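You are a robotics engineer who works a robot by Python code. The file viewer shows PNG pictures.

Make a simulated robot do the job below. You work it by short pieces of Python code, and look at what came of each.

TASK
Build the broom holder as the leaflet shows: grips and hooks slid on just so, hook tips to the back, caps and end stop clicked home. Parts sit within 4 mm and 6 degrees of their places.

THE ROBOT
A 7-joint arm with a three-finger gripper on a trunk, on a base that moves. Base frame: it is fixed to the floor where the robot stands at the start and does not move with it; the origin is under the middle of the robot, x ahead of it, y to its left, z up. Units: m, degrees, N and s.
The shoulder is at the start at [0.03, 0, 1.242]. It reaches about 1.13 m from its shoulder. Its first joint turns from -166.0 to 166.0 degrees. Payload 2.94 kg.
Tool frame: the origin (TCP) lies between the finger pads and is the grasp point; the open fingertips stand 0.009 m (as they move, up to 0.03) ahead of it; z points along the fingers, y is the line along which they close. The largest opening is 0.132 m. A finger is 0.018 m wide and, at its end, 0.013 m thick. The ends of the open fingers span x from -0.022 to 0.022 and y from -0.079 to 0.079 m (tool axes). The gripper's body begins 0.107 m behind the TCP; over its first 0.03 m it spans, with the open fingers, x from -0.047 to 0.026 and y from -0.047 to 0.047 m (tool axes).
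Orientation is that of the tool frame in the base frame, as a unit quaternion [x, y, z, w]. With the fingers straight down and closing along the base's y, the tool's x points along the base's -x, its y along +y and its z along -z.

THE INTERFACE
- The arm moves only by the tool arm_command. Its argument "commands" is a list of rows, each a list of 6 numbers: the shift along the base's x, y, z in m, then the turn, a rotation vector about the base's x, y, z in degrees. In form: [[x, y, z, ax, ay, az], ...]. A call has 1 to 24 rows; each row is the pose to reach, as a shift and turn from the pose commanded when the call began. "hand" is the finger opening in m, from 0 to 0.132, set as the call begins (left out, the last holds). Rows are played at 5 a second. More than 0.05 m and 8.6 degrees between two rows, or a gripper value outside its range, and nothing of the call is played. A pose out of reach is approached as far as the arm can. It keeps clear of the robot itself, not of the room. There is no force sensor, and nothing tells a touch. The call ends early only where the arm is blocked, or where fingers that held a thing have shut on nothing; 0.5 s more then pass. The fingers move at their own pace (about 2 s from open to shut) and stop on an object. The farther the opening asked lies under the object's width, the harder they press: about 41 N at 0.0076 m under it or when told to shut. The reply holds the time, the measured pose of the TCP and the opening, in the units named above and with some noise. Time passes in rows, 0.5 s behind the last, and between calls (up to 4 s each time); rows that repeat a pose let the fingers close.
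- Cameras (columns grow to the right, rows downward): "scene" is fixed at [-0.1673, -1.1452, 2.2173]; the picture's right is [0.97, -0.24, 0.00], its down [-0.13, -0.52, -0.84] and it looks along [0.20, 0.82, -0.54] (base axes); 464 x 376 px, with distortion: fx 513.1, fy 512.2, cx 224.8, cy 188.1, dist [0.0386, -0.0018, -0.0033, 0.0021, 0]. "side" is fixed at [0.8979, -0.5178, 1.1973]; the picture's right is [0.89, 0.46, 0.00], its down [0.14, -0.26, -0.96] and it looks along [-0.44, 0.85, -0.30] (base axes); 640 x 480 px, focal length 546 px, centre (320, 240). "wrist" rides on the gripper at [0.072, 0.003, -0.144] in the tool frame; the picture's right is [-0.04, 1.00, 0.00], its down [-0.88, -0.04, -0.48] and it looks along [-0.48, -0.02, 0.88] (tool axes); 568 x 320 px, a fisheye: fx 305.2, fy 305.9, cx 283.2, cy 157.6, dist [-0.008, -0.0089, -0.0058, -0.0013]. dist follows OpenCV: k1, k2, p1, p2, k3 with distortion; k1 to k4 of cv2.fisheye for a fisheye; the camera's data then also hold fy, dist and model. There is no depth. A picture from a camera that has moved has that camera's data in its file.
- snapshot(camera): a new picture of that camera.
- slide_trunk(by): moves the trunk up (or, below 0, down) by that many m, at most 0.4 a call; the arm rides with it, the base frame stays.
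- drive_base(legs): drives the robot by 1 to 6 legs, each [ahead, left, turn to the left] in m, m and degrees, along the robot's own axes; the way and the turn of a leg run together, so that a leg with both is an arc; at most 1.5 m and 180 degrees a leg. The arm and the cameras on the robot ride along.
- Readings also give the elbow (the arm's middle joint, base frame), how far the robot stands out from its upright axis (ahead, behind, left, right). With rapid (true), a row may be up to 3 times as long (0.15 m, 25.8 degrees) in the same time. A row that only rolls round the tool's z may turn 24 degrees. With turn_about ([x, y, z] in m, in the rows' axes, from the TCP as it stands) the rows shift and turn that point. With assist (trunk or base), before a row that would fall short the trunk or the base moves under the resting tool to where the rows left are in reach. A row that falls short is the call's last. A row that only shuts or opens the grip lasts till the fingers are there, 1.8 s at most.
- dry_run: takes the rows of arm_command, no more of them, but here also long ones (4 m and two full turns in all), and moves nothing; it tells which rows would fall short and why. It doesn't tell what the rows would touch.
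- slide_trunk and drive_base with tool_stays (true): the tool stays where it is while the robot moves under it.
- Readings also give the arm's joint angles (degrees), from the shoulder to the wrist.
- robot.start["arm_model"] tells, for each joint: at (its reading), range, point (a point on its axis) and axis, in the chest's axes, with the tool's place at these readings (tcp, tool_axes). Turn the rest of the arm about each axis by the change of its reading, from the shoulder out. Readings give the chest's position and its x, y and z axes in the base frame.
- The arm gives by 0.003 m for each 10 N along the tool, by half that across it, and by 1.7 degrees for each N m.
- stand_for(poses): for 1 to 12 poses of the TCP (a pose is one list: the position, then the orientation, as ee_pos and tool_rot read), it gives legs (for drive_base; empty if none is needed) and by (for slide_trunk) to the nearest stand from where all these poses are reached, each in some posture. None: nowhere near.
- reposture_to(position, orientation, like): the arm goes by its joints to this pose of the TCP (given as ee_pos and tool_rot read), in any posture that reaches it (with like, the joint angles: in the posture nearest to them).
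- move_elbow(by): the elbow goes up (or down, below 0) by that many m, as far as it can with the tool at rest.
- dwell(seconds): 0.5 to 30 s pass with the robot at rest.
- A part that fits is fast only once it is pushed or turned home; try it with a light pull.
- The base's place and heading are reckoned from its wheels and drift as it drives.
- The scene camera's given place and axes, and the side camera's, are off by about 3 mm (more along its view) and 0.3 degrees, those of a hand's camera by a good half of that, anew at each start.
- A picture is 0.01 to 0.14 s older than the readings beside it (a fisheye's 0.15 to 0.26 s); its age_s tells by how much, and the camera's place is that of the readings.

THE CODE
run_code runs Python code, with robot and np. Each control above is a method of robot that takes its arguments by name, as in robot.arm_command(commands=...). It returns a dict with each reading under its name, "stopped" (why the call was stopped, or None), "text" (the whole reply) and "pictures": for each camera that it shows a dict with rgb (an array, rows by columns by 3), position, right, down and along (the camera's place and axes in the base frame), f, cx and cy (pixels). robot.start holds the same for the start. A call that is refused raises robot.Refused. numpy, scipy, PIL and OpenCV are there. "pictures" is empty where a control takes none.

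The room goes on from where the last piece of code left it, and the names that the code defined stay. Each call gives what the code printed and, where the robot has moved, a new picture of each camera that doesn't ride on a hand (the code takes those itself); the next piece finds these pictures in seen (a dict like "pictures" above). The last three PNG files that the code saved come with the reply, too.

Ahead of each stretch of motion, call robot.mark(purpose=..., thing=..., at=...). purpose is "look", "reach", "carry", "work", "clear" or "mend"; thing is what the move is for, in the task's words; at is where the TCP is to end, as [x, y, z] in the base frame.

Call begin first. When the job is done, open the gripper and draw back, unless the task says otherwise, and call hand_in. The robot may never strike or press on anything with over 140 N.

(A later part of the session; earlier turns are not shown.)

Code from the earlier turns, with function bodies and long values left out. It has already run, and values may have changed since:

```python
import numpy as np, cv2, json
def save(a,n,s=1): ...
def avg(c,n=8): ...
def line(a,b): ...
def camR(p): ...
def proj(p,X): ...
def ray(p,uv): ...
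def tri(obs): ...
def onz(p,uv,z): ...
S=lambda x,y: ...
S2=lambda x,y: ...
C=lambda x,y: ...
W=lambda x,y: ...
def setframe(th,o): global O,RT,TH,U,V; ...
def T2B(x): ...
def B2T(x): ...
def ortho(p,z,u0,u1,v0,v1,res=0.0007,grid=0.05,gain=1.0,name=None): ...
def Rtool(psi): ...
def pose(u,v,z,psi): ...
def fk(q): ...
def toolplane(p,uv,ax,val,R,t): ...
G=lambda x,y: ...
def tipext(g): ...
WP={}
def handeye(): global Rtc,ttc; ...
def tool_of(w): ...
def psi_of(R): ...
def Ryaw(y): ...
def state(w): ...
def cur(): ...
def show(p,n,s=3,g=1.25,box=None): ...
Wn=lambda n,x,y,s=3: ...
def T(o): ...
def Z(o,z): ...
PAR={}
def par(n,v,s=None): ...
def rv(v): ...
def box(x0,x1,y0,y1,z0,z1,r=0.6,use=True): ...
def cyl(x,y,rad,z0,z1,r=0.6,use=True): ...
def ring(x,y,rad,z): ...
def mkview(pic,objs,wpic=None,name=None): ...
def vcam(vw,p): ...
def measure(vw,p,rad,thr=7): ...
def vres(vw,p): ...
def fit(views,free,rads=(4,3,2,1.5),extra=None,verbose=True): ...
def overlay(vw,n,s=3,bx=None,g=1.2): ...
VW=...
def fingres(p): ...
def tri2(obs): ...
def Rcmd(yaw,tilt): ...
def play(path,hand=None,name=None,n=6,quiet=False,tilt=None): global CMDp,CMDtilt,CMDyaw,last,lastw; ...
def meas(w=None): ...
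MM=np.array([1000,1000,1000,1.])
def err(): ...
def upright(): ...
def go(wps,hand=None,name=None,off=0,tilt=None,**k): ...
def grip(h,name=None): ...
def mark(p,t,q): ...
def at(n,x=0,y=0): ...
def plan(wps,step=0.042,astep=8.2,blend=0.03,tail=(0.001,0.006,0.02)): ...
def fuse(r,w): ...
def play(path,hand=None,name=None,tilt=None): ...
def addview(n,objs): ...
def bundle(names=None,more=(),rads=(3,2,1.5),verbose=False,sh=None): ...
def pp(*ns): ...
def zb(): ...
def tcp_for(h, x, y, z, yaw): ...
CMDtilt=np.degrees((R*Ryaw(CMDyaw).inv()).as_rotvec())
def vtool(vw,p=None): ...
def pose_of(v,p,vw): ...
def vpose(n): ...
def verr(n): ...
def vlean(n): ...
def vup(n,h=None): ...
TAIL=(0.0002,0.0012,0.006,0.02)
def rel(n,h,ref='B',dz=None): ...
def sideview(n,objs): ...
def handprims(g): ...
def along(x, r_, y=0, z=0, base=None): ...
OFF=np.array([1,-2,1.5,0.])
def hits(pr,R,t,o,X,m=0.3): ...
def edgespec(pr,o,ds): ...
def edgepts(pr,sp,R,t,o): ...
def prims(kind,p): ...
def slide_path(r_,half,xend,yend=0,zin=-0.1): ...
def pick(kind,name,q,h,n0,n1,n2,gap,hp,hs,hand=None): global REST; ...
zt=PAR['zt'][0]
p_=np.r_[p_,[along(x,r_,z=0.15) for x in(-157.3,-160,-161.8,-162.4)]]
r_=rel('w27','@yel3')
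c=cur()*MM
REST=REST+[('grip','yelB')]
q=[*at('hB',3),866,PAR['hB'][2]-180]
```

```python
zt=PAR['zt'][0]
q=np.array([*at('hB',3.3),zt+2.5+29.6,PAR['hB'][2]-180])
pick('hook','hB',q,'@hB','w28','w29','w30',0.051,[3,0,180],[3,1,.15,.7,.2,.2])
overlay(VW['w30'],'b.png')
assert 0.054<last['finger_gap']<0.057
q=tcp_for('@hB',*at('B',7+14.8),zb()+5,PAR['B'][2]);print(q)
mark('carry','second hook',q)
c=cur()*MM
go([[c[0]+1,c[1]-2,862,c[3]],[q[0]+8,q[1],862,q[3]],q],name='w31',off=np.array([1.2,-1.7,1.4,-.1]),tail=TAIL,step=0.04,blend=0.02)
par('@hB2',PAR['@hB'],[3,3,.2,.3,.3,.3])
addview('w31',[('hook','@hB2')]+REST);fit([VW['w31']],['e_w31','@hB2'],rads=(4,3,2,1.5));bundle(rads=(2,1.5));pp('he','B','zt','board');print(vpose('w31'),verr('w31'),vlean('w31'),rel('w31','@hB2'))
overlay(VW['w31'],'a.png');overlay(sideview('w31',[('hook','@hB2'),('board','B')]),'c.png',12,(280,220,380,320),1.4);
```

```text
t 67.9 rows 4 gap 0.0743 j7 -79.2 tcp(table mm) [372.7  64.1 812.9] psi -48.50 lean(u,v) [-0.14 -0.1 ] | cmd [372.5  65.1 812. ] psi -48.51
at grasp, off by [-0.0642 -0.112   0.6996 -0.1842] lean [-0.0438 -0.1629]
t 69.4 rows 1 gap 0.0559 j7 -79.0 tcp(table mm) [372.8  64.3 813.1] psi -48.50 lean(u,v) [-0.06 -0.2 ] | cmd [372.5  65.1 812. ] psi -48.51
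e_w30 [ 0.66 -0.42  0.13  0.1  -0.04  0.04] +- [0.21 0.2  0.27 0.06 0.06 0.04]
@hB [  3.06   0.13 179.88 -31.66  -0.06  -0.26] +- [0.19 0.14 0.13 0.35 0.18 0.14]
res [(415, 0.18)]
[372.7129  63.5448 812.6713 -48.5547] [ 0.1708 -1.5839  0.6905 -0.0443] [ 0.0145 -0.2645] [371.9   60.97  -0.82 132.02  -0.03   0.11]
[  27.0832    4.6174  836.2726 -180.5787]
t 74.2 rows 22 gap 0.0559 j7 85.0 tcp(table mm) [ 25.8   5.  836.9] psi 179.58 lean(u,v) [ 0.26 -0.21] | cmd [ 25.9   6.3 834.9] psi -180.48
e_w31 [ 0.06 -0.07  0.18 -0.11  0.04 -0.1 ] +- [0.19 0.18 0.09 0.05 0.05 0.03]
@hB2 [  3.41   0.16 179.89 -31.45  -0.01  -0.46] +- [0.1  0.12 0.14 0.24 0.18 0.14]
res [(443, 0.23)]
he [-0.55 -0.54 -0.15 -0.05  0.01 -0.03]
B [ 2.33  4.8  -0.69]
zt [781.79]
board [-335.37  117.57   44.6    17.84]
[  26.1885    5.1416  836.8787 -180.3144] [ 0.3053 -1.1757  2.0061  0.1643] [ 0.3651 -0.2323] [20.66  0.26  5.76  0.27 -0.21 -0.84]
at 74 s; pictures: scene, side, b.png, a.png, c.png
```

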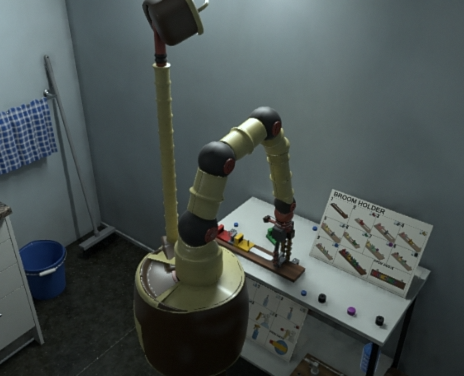

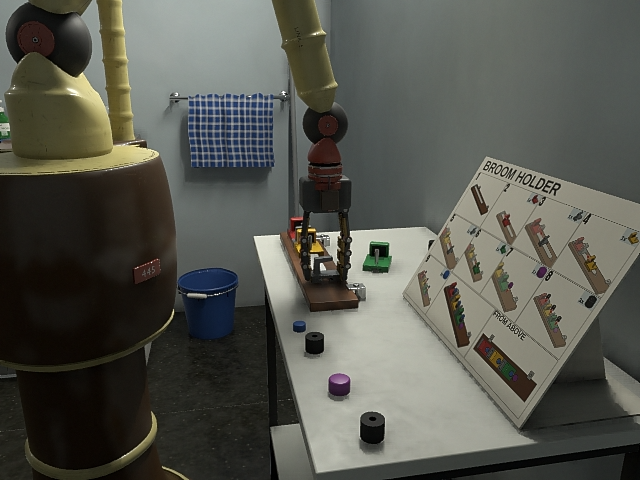

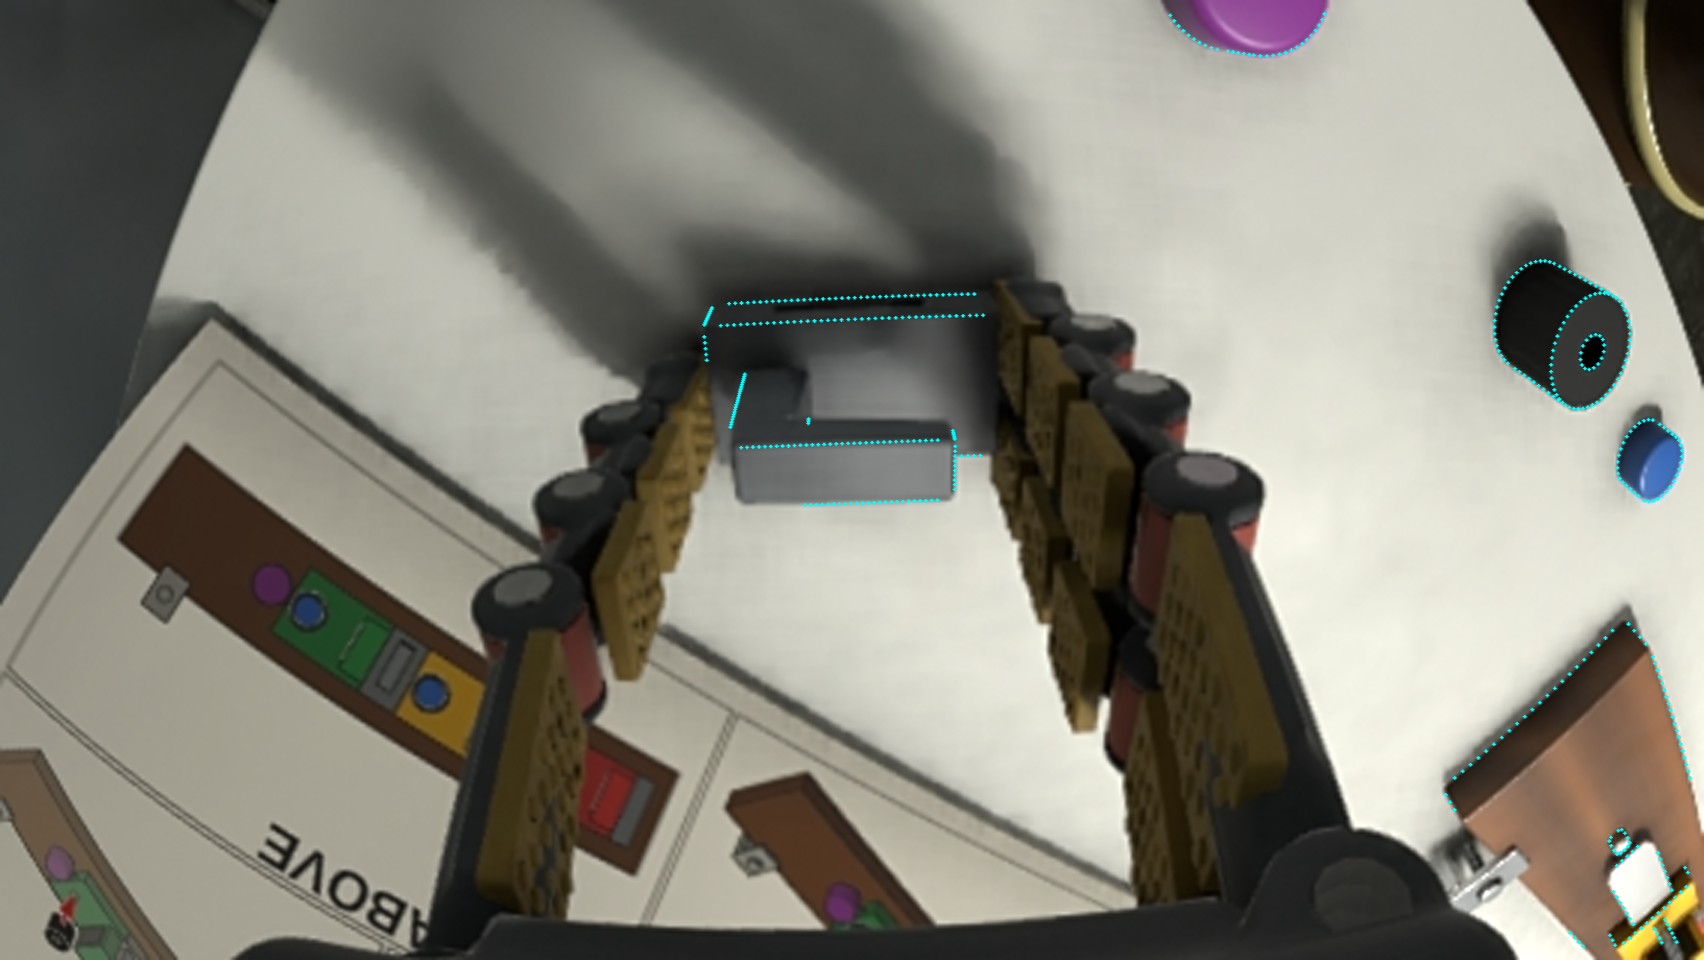

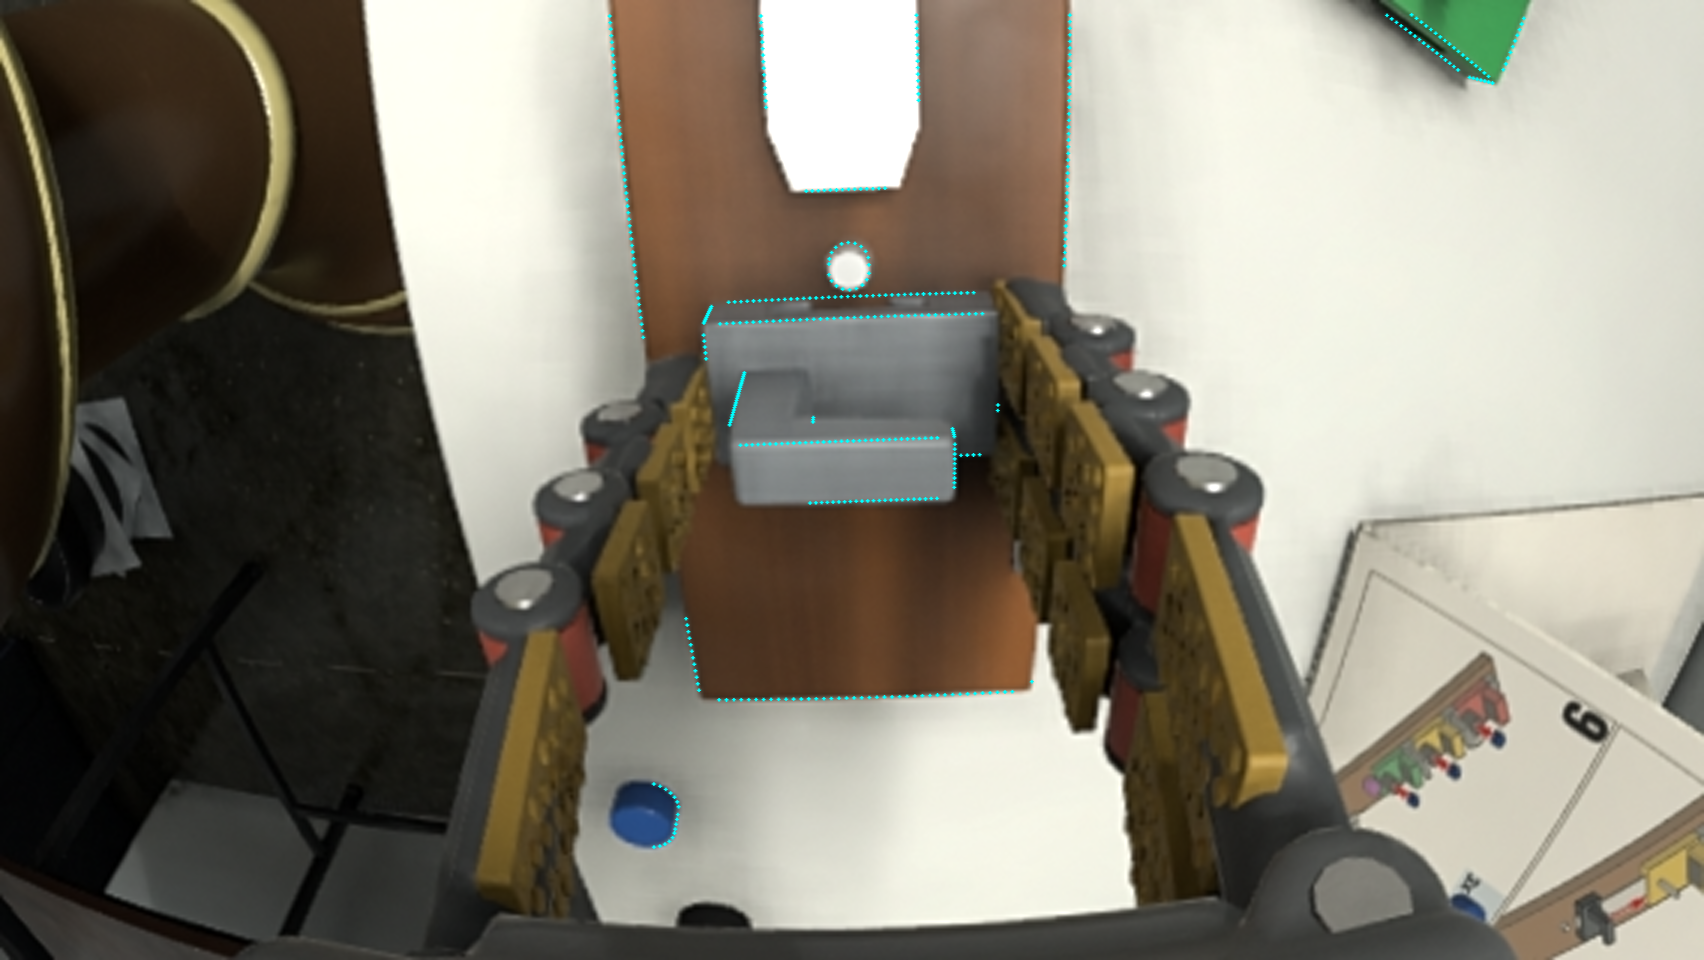

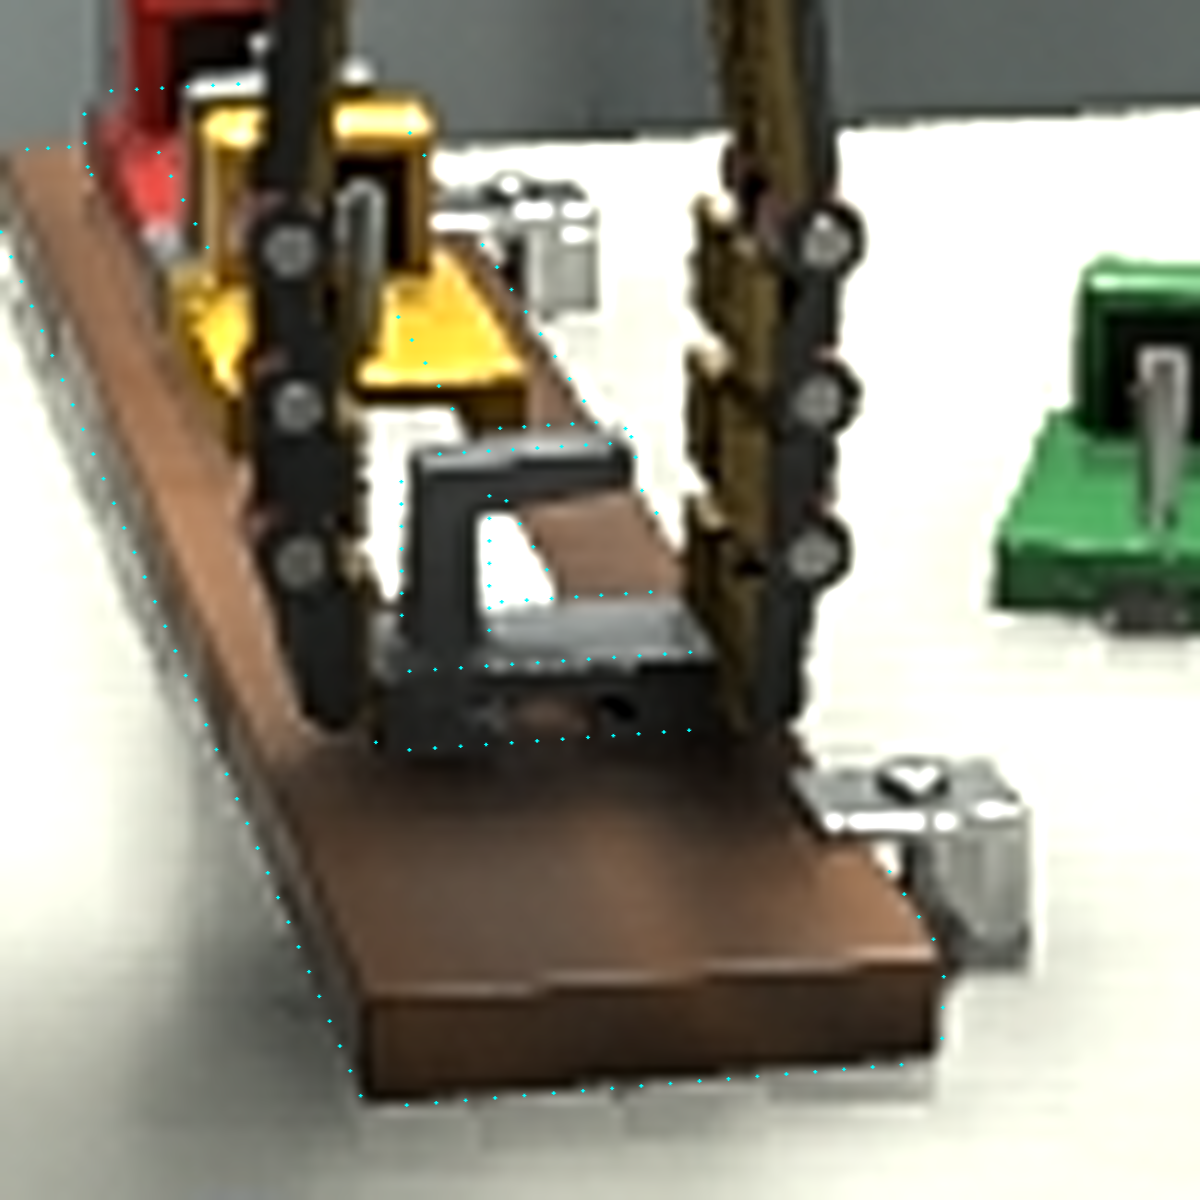

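```python
r_=rel('w31','@hB2'); r_[2]=5.4; r_[3]=0.1; r_[0]+=0.6; r_[1]=0.05
mark('work','second hook',along(-106.4,r_))
play(slide_path(r_,14.8,-106.4,0.0)[:-1]/MM,name='w32')
par('@hB3',PAR['@hB2'],[3,3,.3,.3,.3,1])
addview('w32',[('hook','@hB3')]+REST);fit([VW['w32']],['e_w32','@hB3','yelB'],rads=(4,3,2,1.5),verbose=False);r_=rel('w32','@hB3');print(r_,rel('w32','yelB'),verr('w32'));pp('@hB3')
overlay(VW['w32'],'b.png')
assert abs(r_[0]+106.4)<2.5 and abs(r_[2])<1.5
c=cur()*MM
mark('clear','second hook',c+[0,0,60,0])
grip(0.074)
par('hBB',[*at('B',r_[0],r_[1]),PAR['B'][2],PAR['board'][3],0,0],[5,2,2,.3,.05,.05]); REST=REST+[('hook','hBB')]
q=[*at('green',-8),866,PAR['green'][2]-180]
mark('reach','green grip',[q[0],q[1],814])
go([c+[0,0,66,0]+OFF,[q[0],q[1],892,q[3]],q],name='w33',off=OFF,tail=TAIL,blend=0.018)
addview('w33',REST);fit([VW['w33']],['e_w33','green'],rads=(5,3,2));print(vpose('w33'),verr('w33'),vlean('w33'))
overlay(VW['w33'],'a.png');
```

```text
t 77.1 rows 13 gap 0.0559 j7 100.7 tcp(table mm) [-100.4    7.   831.1] psi 179.43 lean(u,v) [ 0.23 -0.13] | cmd [-101.6    7.8  829.6] psi -180.58
[-105.43    0.59    0.43    0.12   -0.17   -1.15] [-162.31    0.7     0.13    0.15   -0.01   -0.  ] [ 1.5783 -0.8122  1.8756  0.1613]
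@hB3 [  3.27   0.27 179.84 -31.43  -0.01  -0.83]
t 78.2 rows 1 gap 0.074 j7 101.0 tcp(table mm) [-102.1    7.5  831.8] psi 179.39 lean(u,v) [ 0.3  -0.15] | cmd [-101.6    7.8  829.6] psi -180.58
t 80.4 rows 10 gap 0.074 j7 121.1 tcp(table mm) [-95.6 154.1 865.6] psi 155.95 lean(u,v) [0.13 0.  ] | cmd [-97.  154.6 864.5] psi -204.31
e_w33 [ 1.23  0.39 -1.03  0.16 -0.22  0.01] +- [0.17 0.19 0.08 0.04 0.03 0.02]
green [-88.33 149.79 -24.38] +- [0.07 0.07 0.1 ]
res [(1035, 0.31)]
[ -95.8212  154.9255  866.4735 -204.168 ] [1.1498 0.3345 1.9735 0.1381] [-0.0935 -0.0969]
at 80 s; pictures: scene, side, b.png, a.png
```

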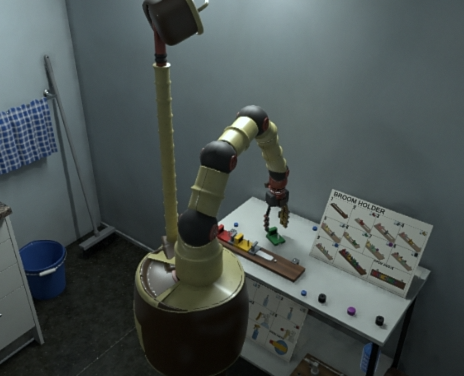

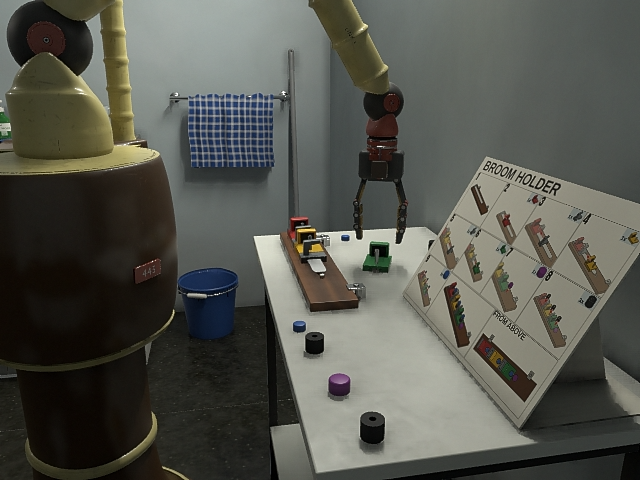

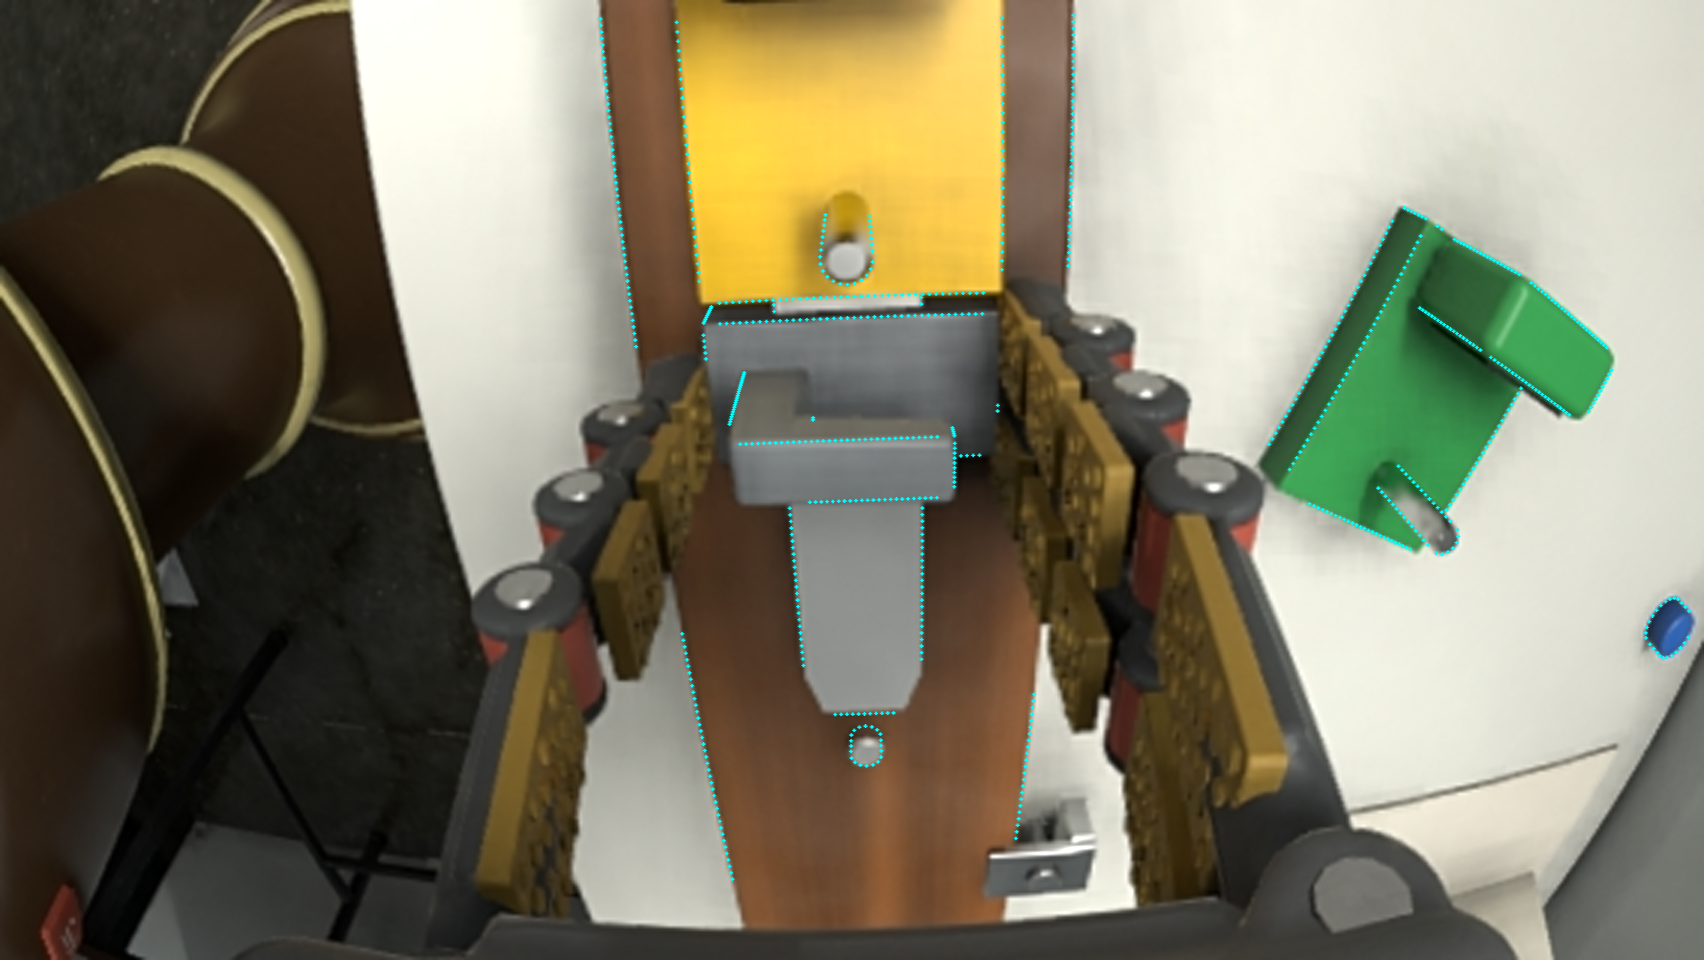

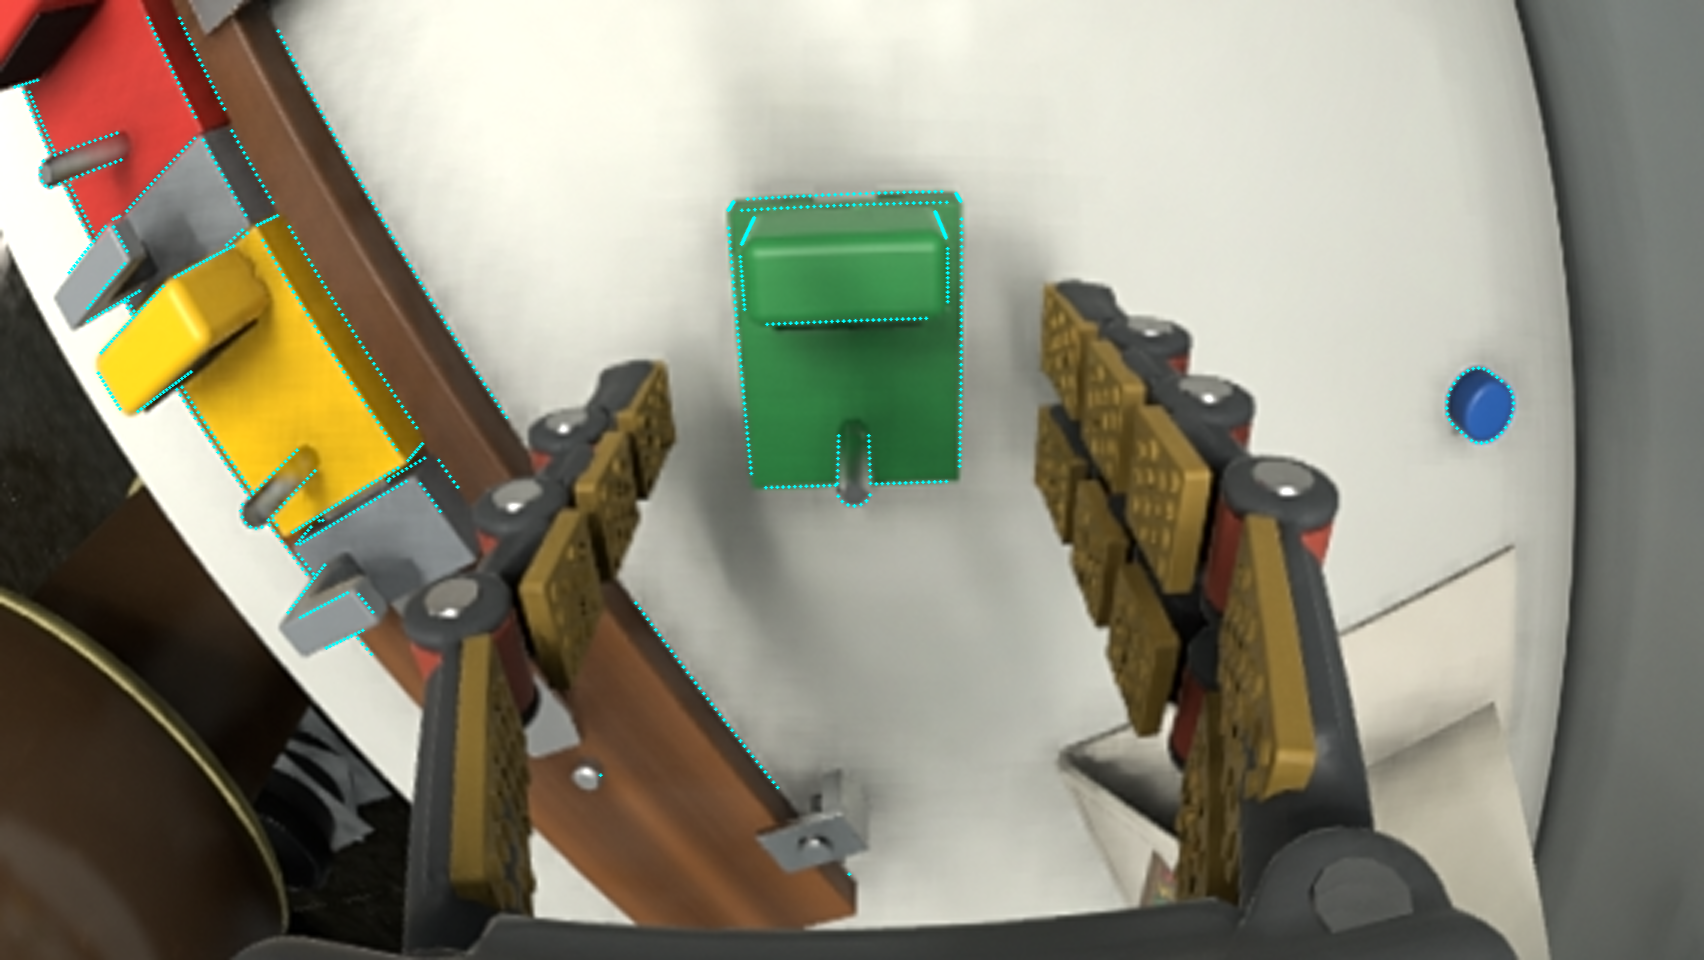

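```python
def pick(kind,name,q,h,n1,n2,gap,yaw,hs,off,hand=None,tilt=None,tol=2):
    global REST
    go([q],name=n1,off=off,tail=TAIL[1:],step=0.03,hand=hand,tilt=tilt)
    addview(n1,REST);fit([VW[n1]],['e_'+n1],verbose=False); d=vpose(n1)-q; print('at grasp, off by',d,'lean',vlean(n1))
    assert abs(d[0])<tol and abs(d[1])<tol and -1.8<d[2]<3
    close_on(kind,name,h,n2,gap,yaw,hs)
def close_on(kind,name,h,n2,gap,yaw,hs):
    global REST
    grip(gap,n2); REST=[o for o in REST if o[1]!=name]
    addview(n2,REST+[(kind,name,())]);fit([VW[n2]],['e_'+n2],verbose=False)
    R,t=vtool(VW[n2]); R=R@np.diag([1,-1,-1.]); up=R.T@[0,0,1]; o=R.T@(np.array([*PAR[name][:2],PAR['zt'][0]])-t)
    up=rv([0,0,-yaw])@up
    par(h,[o[0] if kind in('grip','hook') else 0,0.2,yaw,o[2],-np.degrees(up[1]),np.degrees(up[0])],hs)
    addview(n2,[(kind,h)]+REST);fit([VW[n2]],['e_'+n2,h],rads=(3,2,1.5));print(vpose(n2),verr(n2),vlean(n2),rel(n2,h,dz=0))
bundle(rads=(2,1.5));pp('green','zt');print(verr('w33'))
zt=PAR['zt'][0]
q=np.array([*at('green',-8),zt+3.8+29.6,PAR['green'][2]-180])
pick('grip','green',q,'@gr','w34','w35',0.0505,180,[3,1,.3,.7,.2,.2],np.array([1,-1.0,1.5,0.1]))
assert 0.054<last['finger_gap']<0.057
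q=tcp_for('@gr',*at('B',6.5+37.8),zb()+5,PAR['B'][2]);print(q)
mark('carry','green grip',q)
c=cur()*MM
go([[c[0]+1,c[1]-1,864,c[3]],[q[0]-3,q[1]+3,864,q[3]],q],name='w36',off=np.array([1.0,-1.3,1.5,0]),tail=TAIL,step=0.038,blend=0.02,tilt=CMDtilt+RT@[0.15,0.3,0])
par('@gr2',PAR['@gr'],[3,3,.3,.3,.3,.3])
addview('w36',[('grip','@gr2')]+REST);fit([VW['w36']],['e_w36','@gr2'],rads=(3,2,1.5));print(vpose('w36'),verr('w36'),vlean('w36'),rel('w36','@gr2'),rel('w36','yelB'),rel('w36','redB'));pp('rail','grip','hook','purp')
overlay(VW['w36'],'a.png');
```

```text
green [-88.61 149.35 -24.3 ]
zt [781.87]
[ 0.8318 -0.2907  1.713   0.193 ]
t 81.7 rows 4 gap 0.074 j7 121.6 tcp(table mm) [-96.3 153.3 814.3] psi 155.43 lean(u,v) [ 0.17 -0.11] | cmd [-96.9 153.6 813.8] psi -204.40
at grasp, off by [ 0.5886 -0.0605  0.2009 -0.253 ] lean [ 0.0433 -0.0705]
t 83.3 rows 1 gap 0.0556 j7 121.4 tcp(table mm) [-95.8 152.3 816.3] psi 155.48 lean(u,v) [ 0.17 -0.33] | cmd [-96.9 153.6 813.8] psi -204.40
e_w35 [ 1.05 -0.05  0.64  0.22 -0.05  0.04] +- [0.14 0.13 0.07 0.04 0.03 0.02]
@gr [ -7.84   0.26 179.74 -33.05   0.36   0.3 ] +- [0.07 0.07 0.09 0.15 0.12 0.08]
res [(1008, 0.24)]
[ -95.6172  153.2413  815.4553 -204.581 ] [ 1.2834 -0.3972  1.6869 -0.1846] [-0.0416 -0.2618] [-92.62 143.61   0.55 -24.14   0.19   0.17]
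[  38.6996    4.6445  837.4548 -180.4363]
t 85.8 rows 11 gap 0.0556 j7 81.6 tcp(table mm) [ 38.9   6.  837.6] psi 179.67 lean(u,v) [-0.17  0.2 ] | cmd [ 37.7   5.9 836. ] psi -180.44
e_w36 [-1.06 -0.28  0.59 -0.09  0.01 -0.07] +- [0.26 0.19 0.12 0.05 0.07 0.05]
@gr2 [ -7.65   0.16 179.61 -32.81   0.24   0.37] +- [0.09 0.09 0.08 0.15 0.14 0.1 ]
res [(487, 0.22)]
[  39.138     4.8906  837.0753 -180.2656] [ 1.4385 -1.0539  1.1205  0.1707] [-0.0822  0.1719] [44.5   0.47  4.85  0.05  0.41  0.46] [-162.33    0.76    0.27   -0.     -0.02   -0.02] [-268.29    0.58    0.38    0.09   -0.02    0.04]
rail [-307.16  -16.52   14.06    9.17]
grip [37.89 27.95 13.68]
hook [14.91 28.01]
purp [14.92 16.87]
at 86 s; pictures: scene, side, a.png
```

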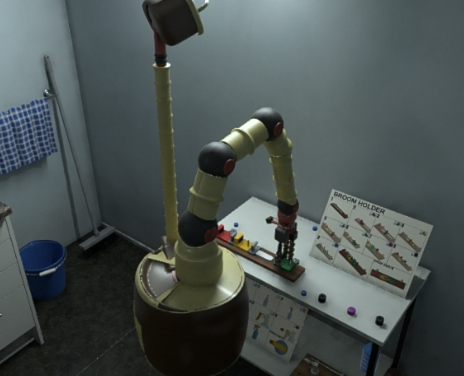

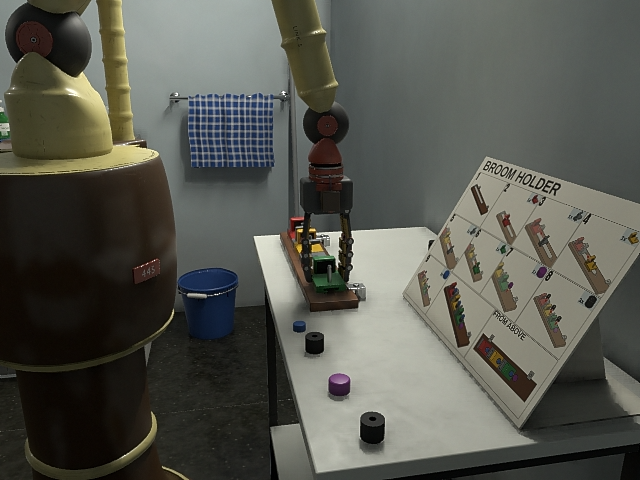

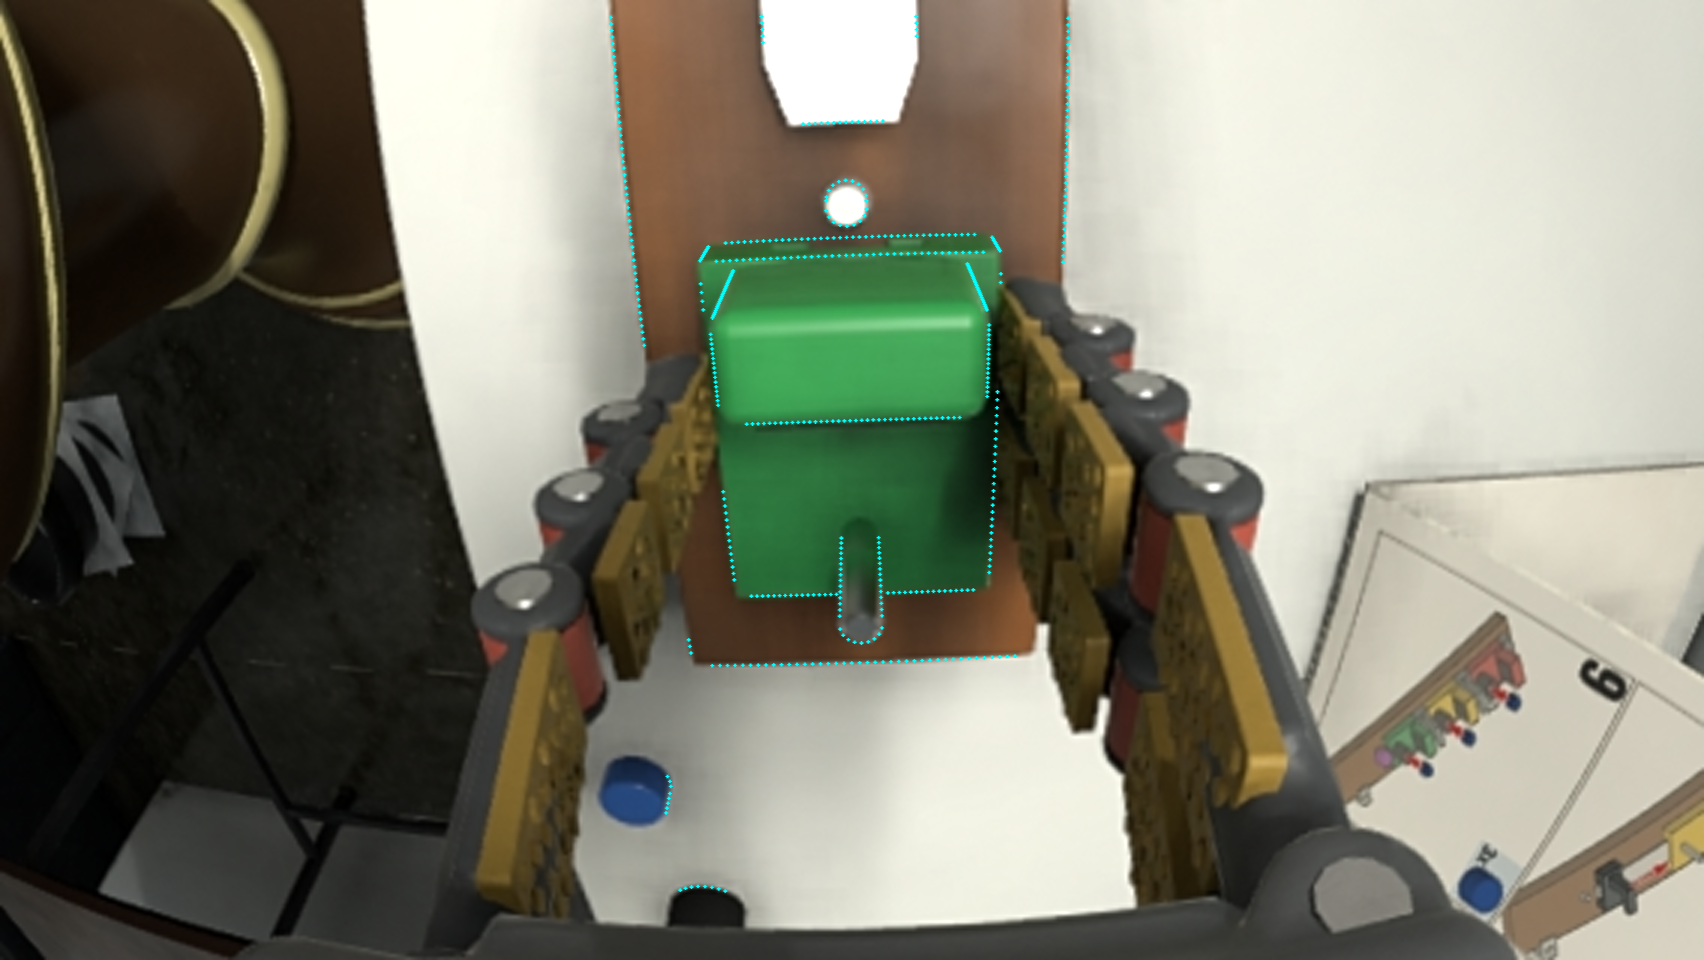

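```python
r_=rel('w36','@gr2'); r_[2]=5.05; r_[1]=0.3
mark('work','green grip',along(-56.6,r_))
p_=slide_path(r_,37.8,-47,0.0)[:-2]
p_=np.r_[p_,[along(x,r_,z=0.15) for x in(-50,-53.5,-55.8,-56.7)]]
play(p_/MM,name='w37',tilt=CMDtilt+RT@[-0.2,-0.2,0])
par('@gr3',PAR['@gr2'],[3,3,.3,.3,.3,1]); par('hBB2',PAR['hBB']+[-4,0,0,0,0,0],[5,2,2,.3,.05,.05]); REST=[o for o in REST if o[1]!='hBB']+[('hook','hBB2')]
addview('w37',[('grip','@gr3')]+REST);fit([VW['w37']],['e_w37','@gr3','hBB2'],rads=(4,3,2,1.5));print(vpose('w37'),verr('w37'),vlean('w37'),rel('w37','@gr3'),rel('w37','hBB2'))
overlay(VW['w37'],'a.png');
# leaflet top view, rectified by the board's corners
w=WP['w30']; cs=[(678,773),(185,444),(119,539),(636,874)]
nn=[]
for p in cs:
    o,d=ray(w,np.array(p)/3-.5); d=camR(w)@d; nn.append(d[:2]/d[2])
H=cv2.getPerspectiveTransform(np.float32([[-335.4,-44.6],[117.6,-44.6],[117.6,44.6],[-335.4,44.6]]),np.float32(nn))
uu,vv=np.meshgrid(np.arange(-180,60,0.15),np.arange(55,-55,-0.15)); g=np.stack([uu,vv,np.ones_like(uu)],-1)@H.T; g/=g[...,2:]
uv=proj(w,g@camR(w)+w['position']).astype(np.float32); im=np.clip(cv2.remap(w['rgb'],uv[...,0],uv[...,1],cv2.INTER_CUBIC)*2,0,255).astype(np.uint8)
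for u in range(-180,60,10):
    x=int((u+180)/.15); cv2.line(im,(x,0),(x,170),(0,255,255),1); cv2.putText(im,str(u),(x+2,14),0,.45,(255,0,255),1)
save(im,'b.png')
```

```text
t 89.0 rows 15 gap 0.0556 j7 95.6 tcp(table mm) [-61.7   6.1 832.9] psi 179.73 lean(u,v) [ 0.14 -0.06] | cmd [-63.5   6.9 831.1] psi -180.49
e_w37 [-0.17  1.37  0.37 -0.11  0.04 -0.04] +- [0.2  0.19 0.11 0.06 0.05 0.04]
@gr3 [ -7.46   0.18 179.59 -32.54   0.25   0.46] +- [0.13 0.1  0.09 0.17 0.16 0.12]
hBB2 [-104.94    6.29   -0.85   17.72    0.02    0.01] +- [0.08 0.06 0.16 0.21 0.05 0.05]
res [(622, 0.28)]
[ -60.0524    5.9796  833.3863 -180.2151] [ 3.4441 -0.897   2.3315  0.2712] [ 0.2462 -0.0472] [-54.7    0.21   1.47   0.07   0.21   0.22] [-107.19    0.12    0.18   -0.15    0.02    0.01]
at 89 s; pictures: scene, side, a.png, b.png
```

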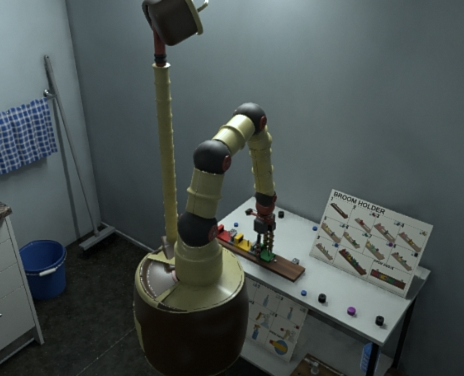

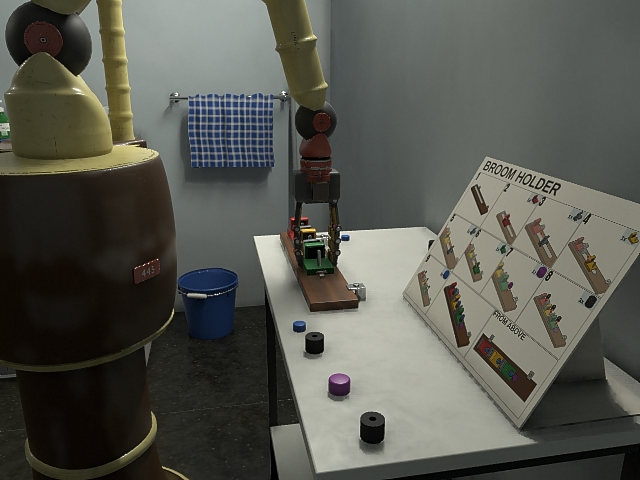

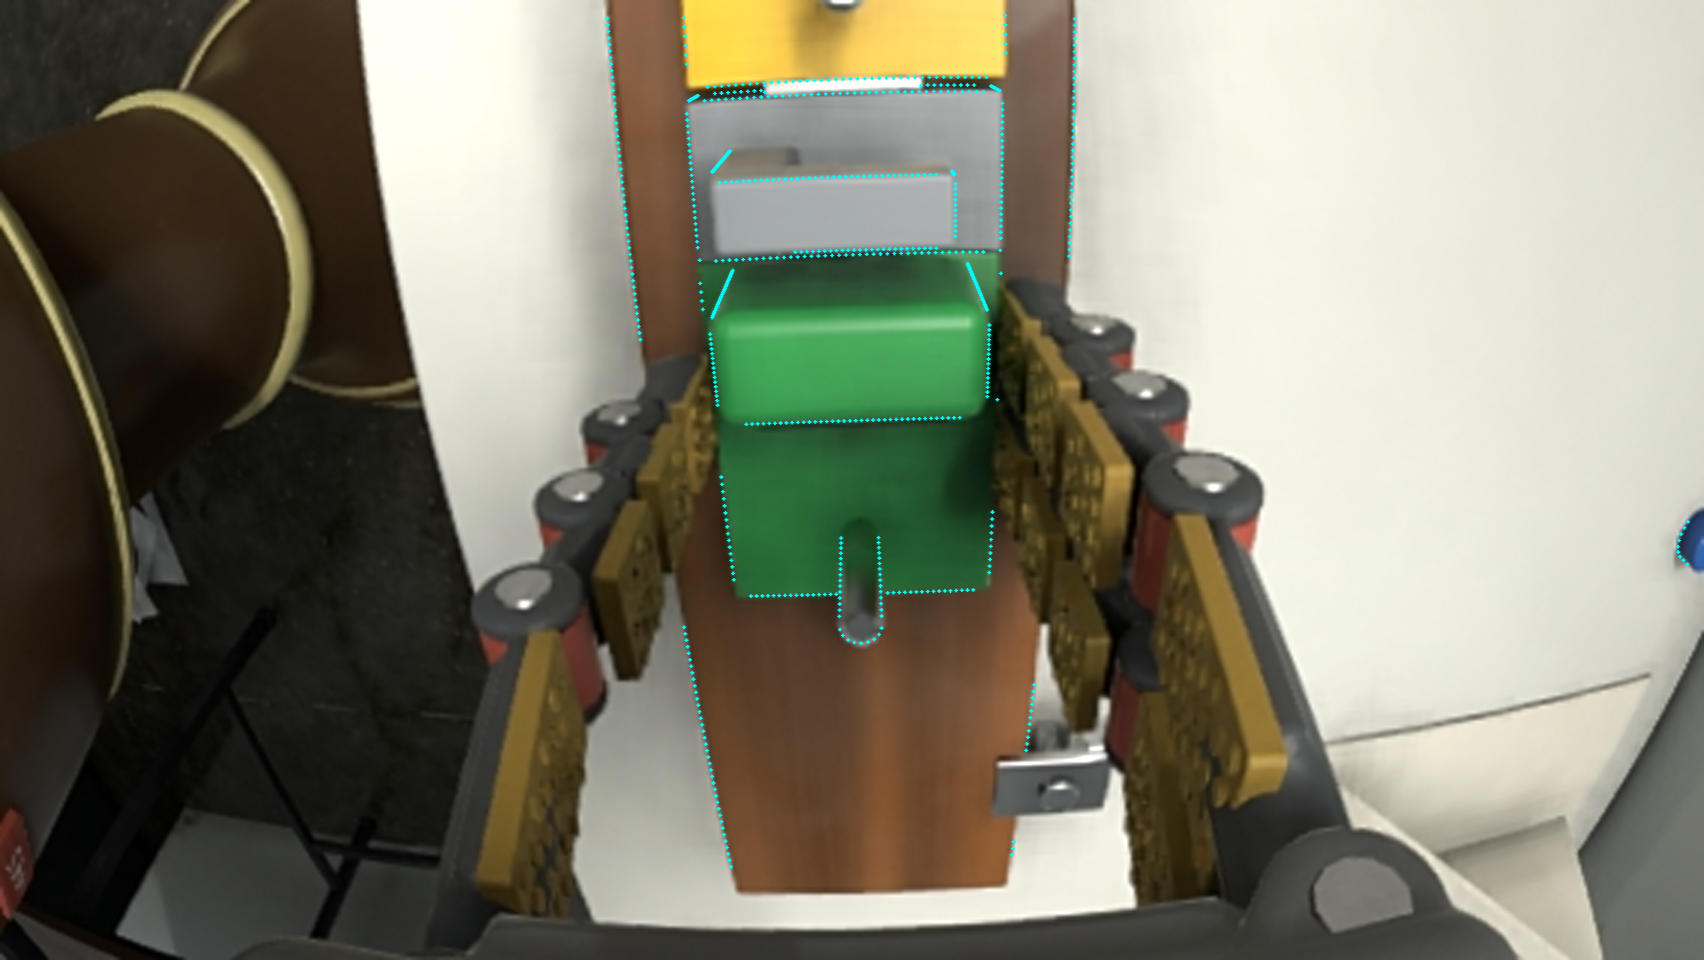

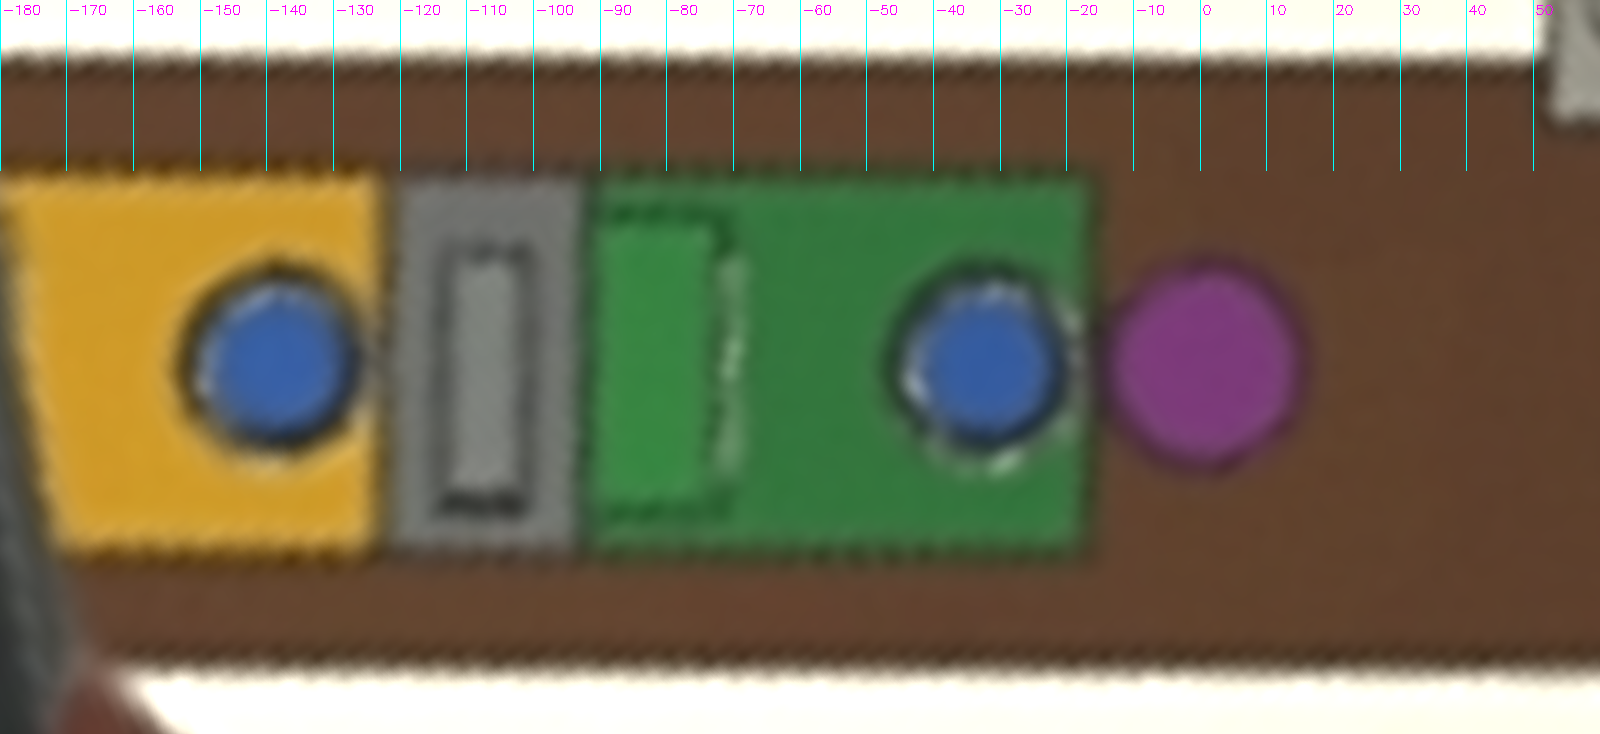

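```python
play([cur()+np.array([-0.5,0,-0.4,-0.1])/MM],name='w38')
addview('w38',[('grip','@gr2')]+[o for o in REST if o[1]!='hBB2']+[('hook','hBB3')]);par('hBB3',PAR['hBB2'],[5,2,2,.3,.05,.05]);fit([VW['w38']],['e_w38','hBB3'],rads=(4,3,2,1.5));print(vpose('w38'),verr('w38'),vlean('w38'),rel('w38','@gr2'),rel('w38','hBB3'))
overlay(VW['w38'],'a.png');overlay(sideview('w38',[('grip','@gr2'),('board','B')]),'c.png',12,(280,220,380,320),1.4);
```

```text
t 89.4 rows 1 gap 0.0556 j7 96.4 tcp(table mm) [-63.3   5.8 834. ] psi 179.38 lean(u,v) [ 0.31 -0.22] | cmd [-64.    6.9 830.7] psi -180.59
e_w38 [-0.18  0.17  0.8  -0.    0.2  -0.34] +- [0.21 0.21 0.11 0.07 0.06 0.04]
hBB3 [-107.63    6.42   -1.05   17.59    0.04    0.01] +- [0.09 0.06 0.21 0.21 0.05 0.05]
res [(603, 0.25)]
[ -62.7931    6.1744  833.3959 -180.2274] [ 1.2035 -0.7022  2.7412  0.3589] [ 0.3112 -0.2011] [-57.21   0.31   1.22   0.08   0.04   0.06] [-109.88    0.22    0.05   -0.36    0.04    0.01]
at 89 s; pictures: scene, side, a.png, c.png
```

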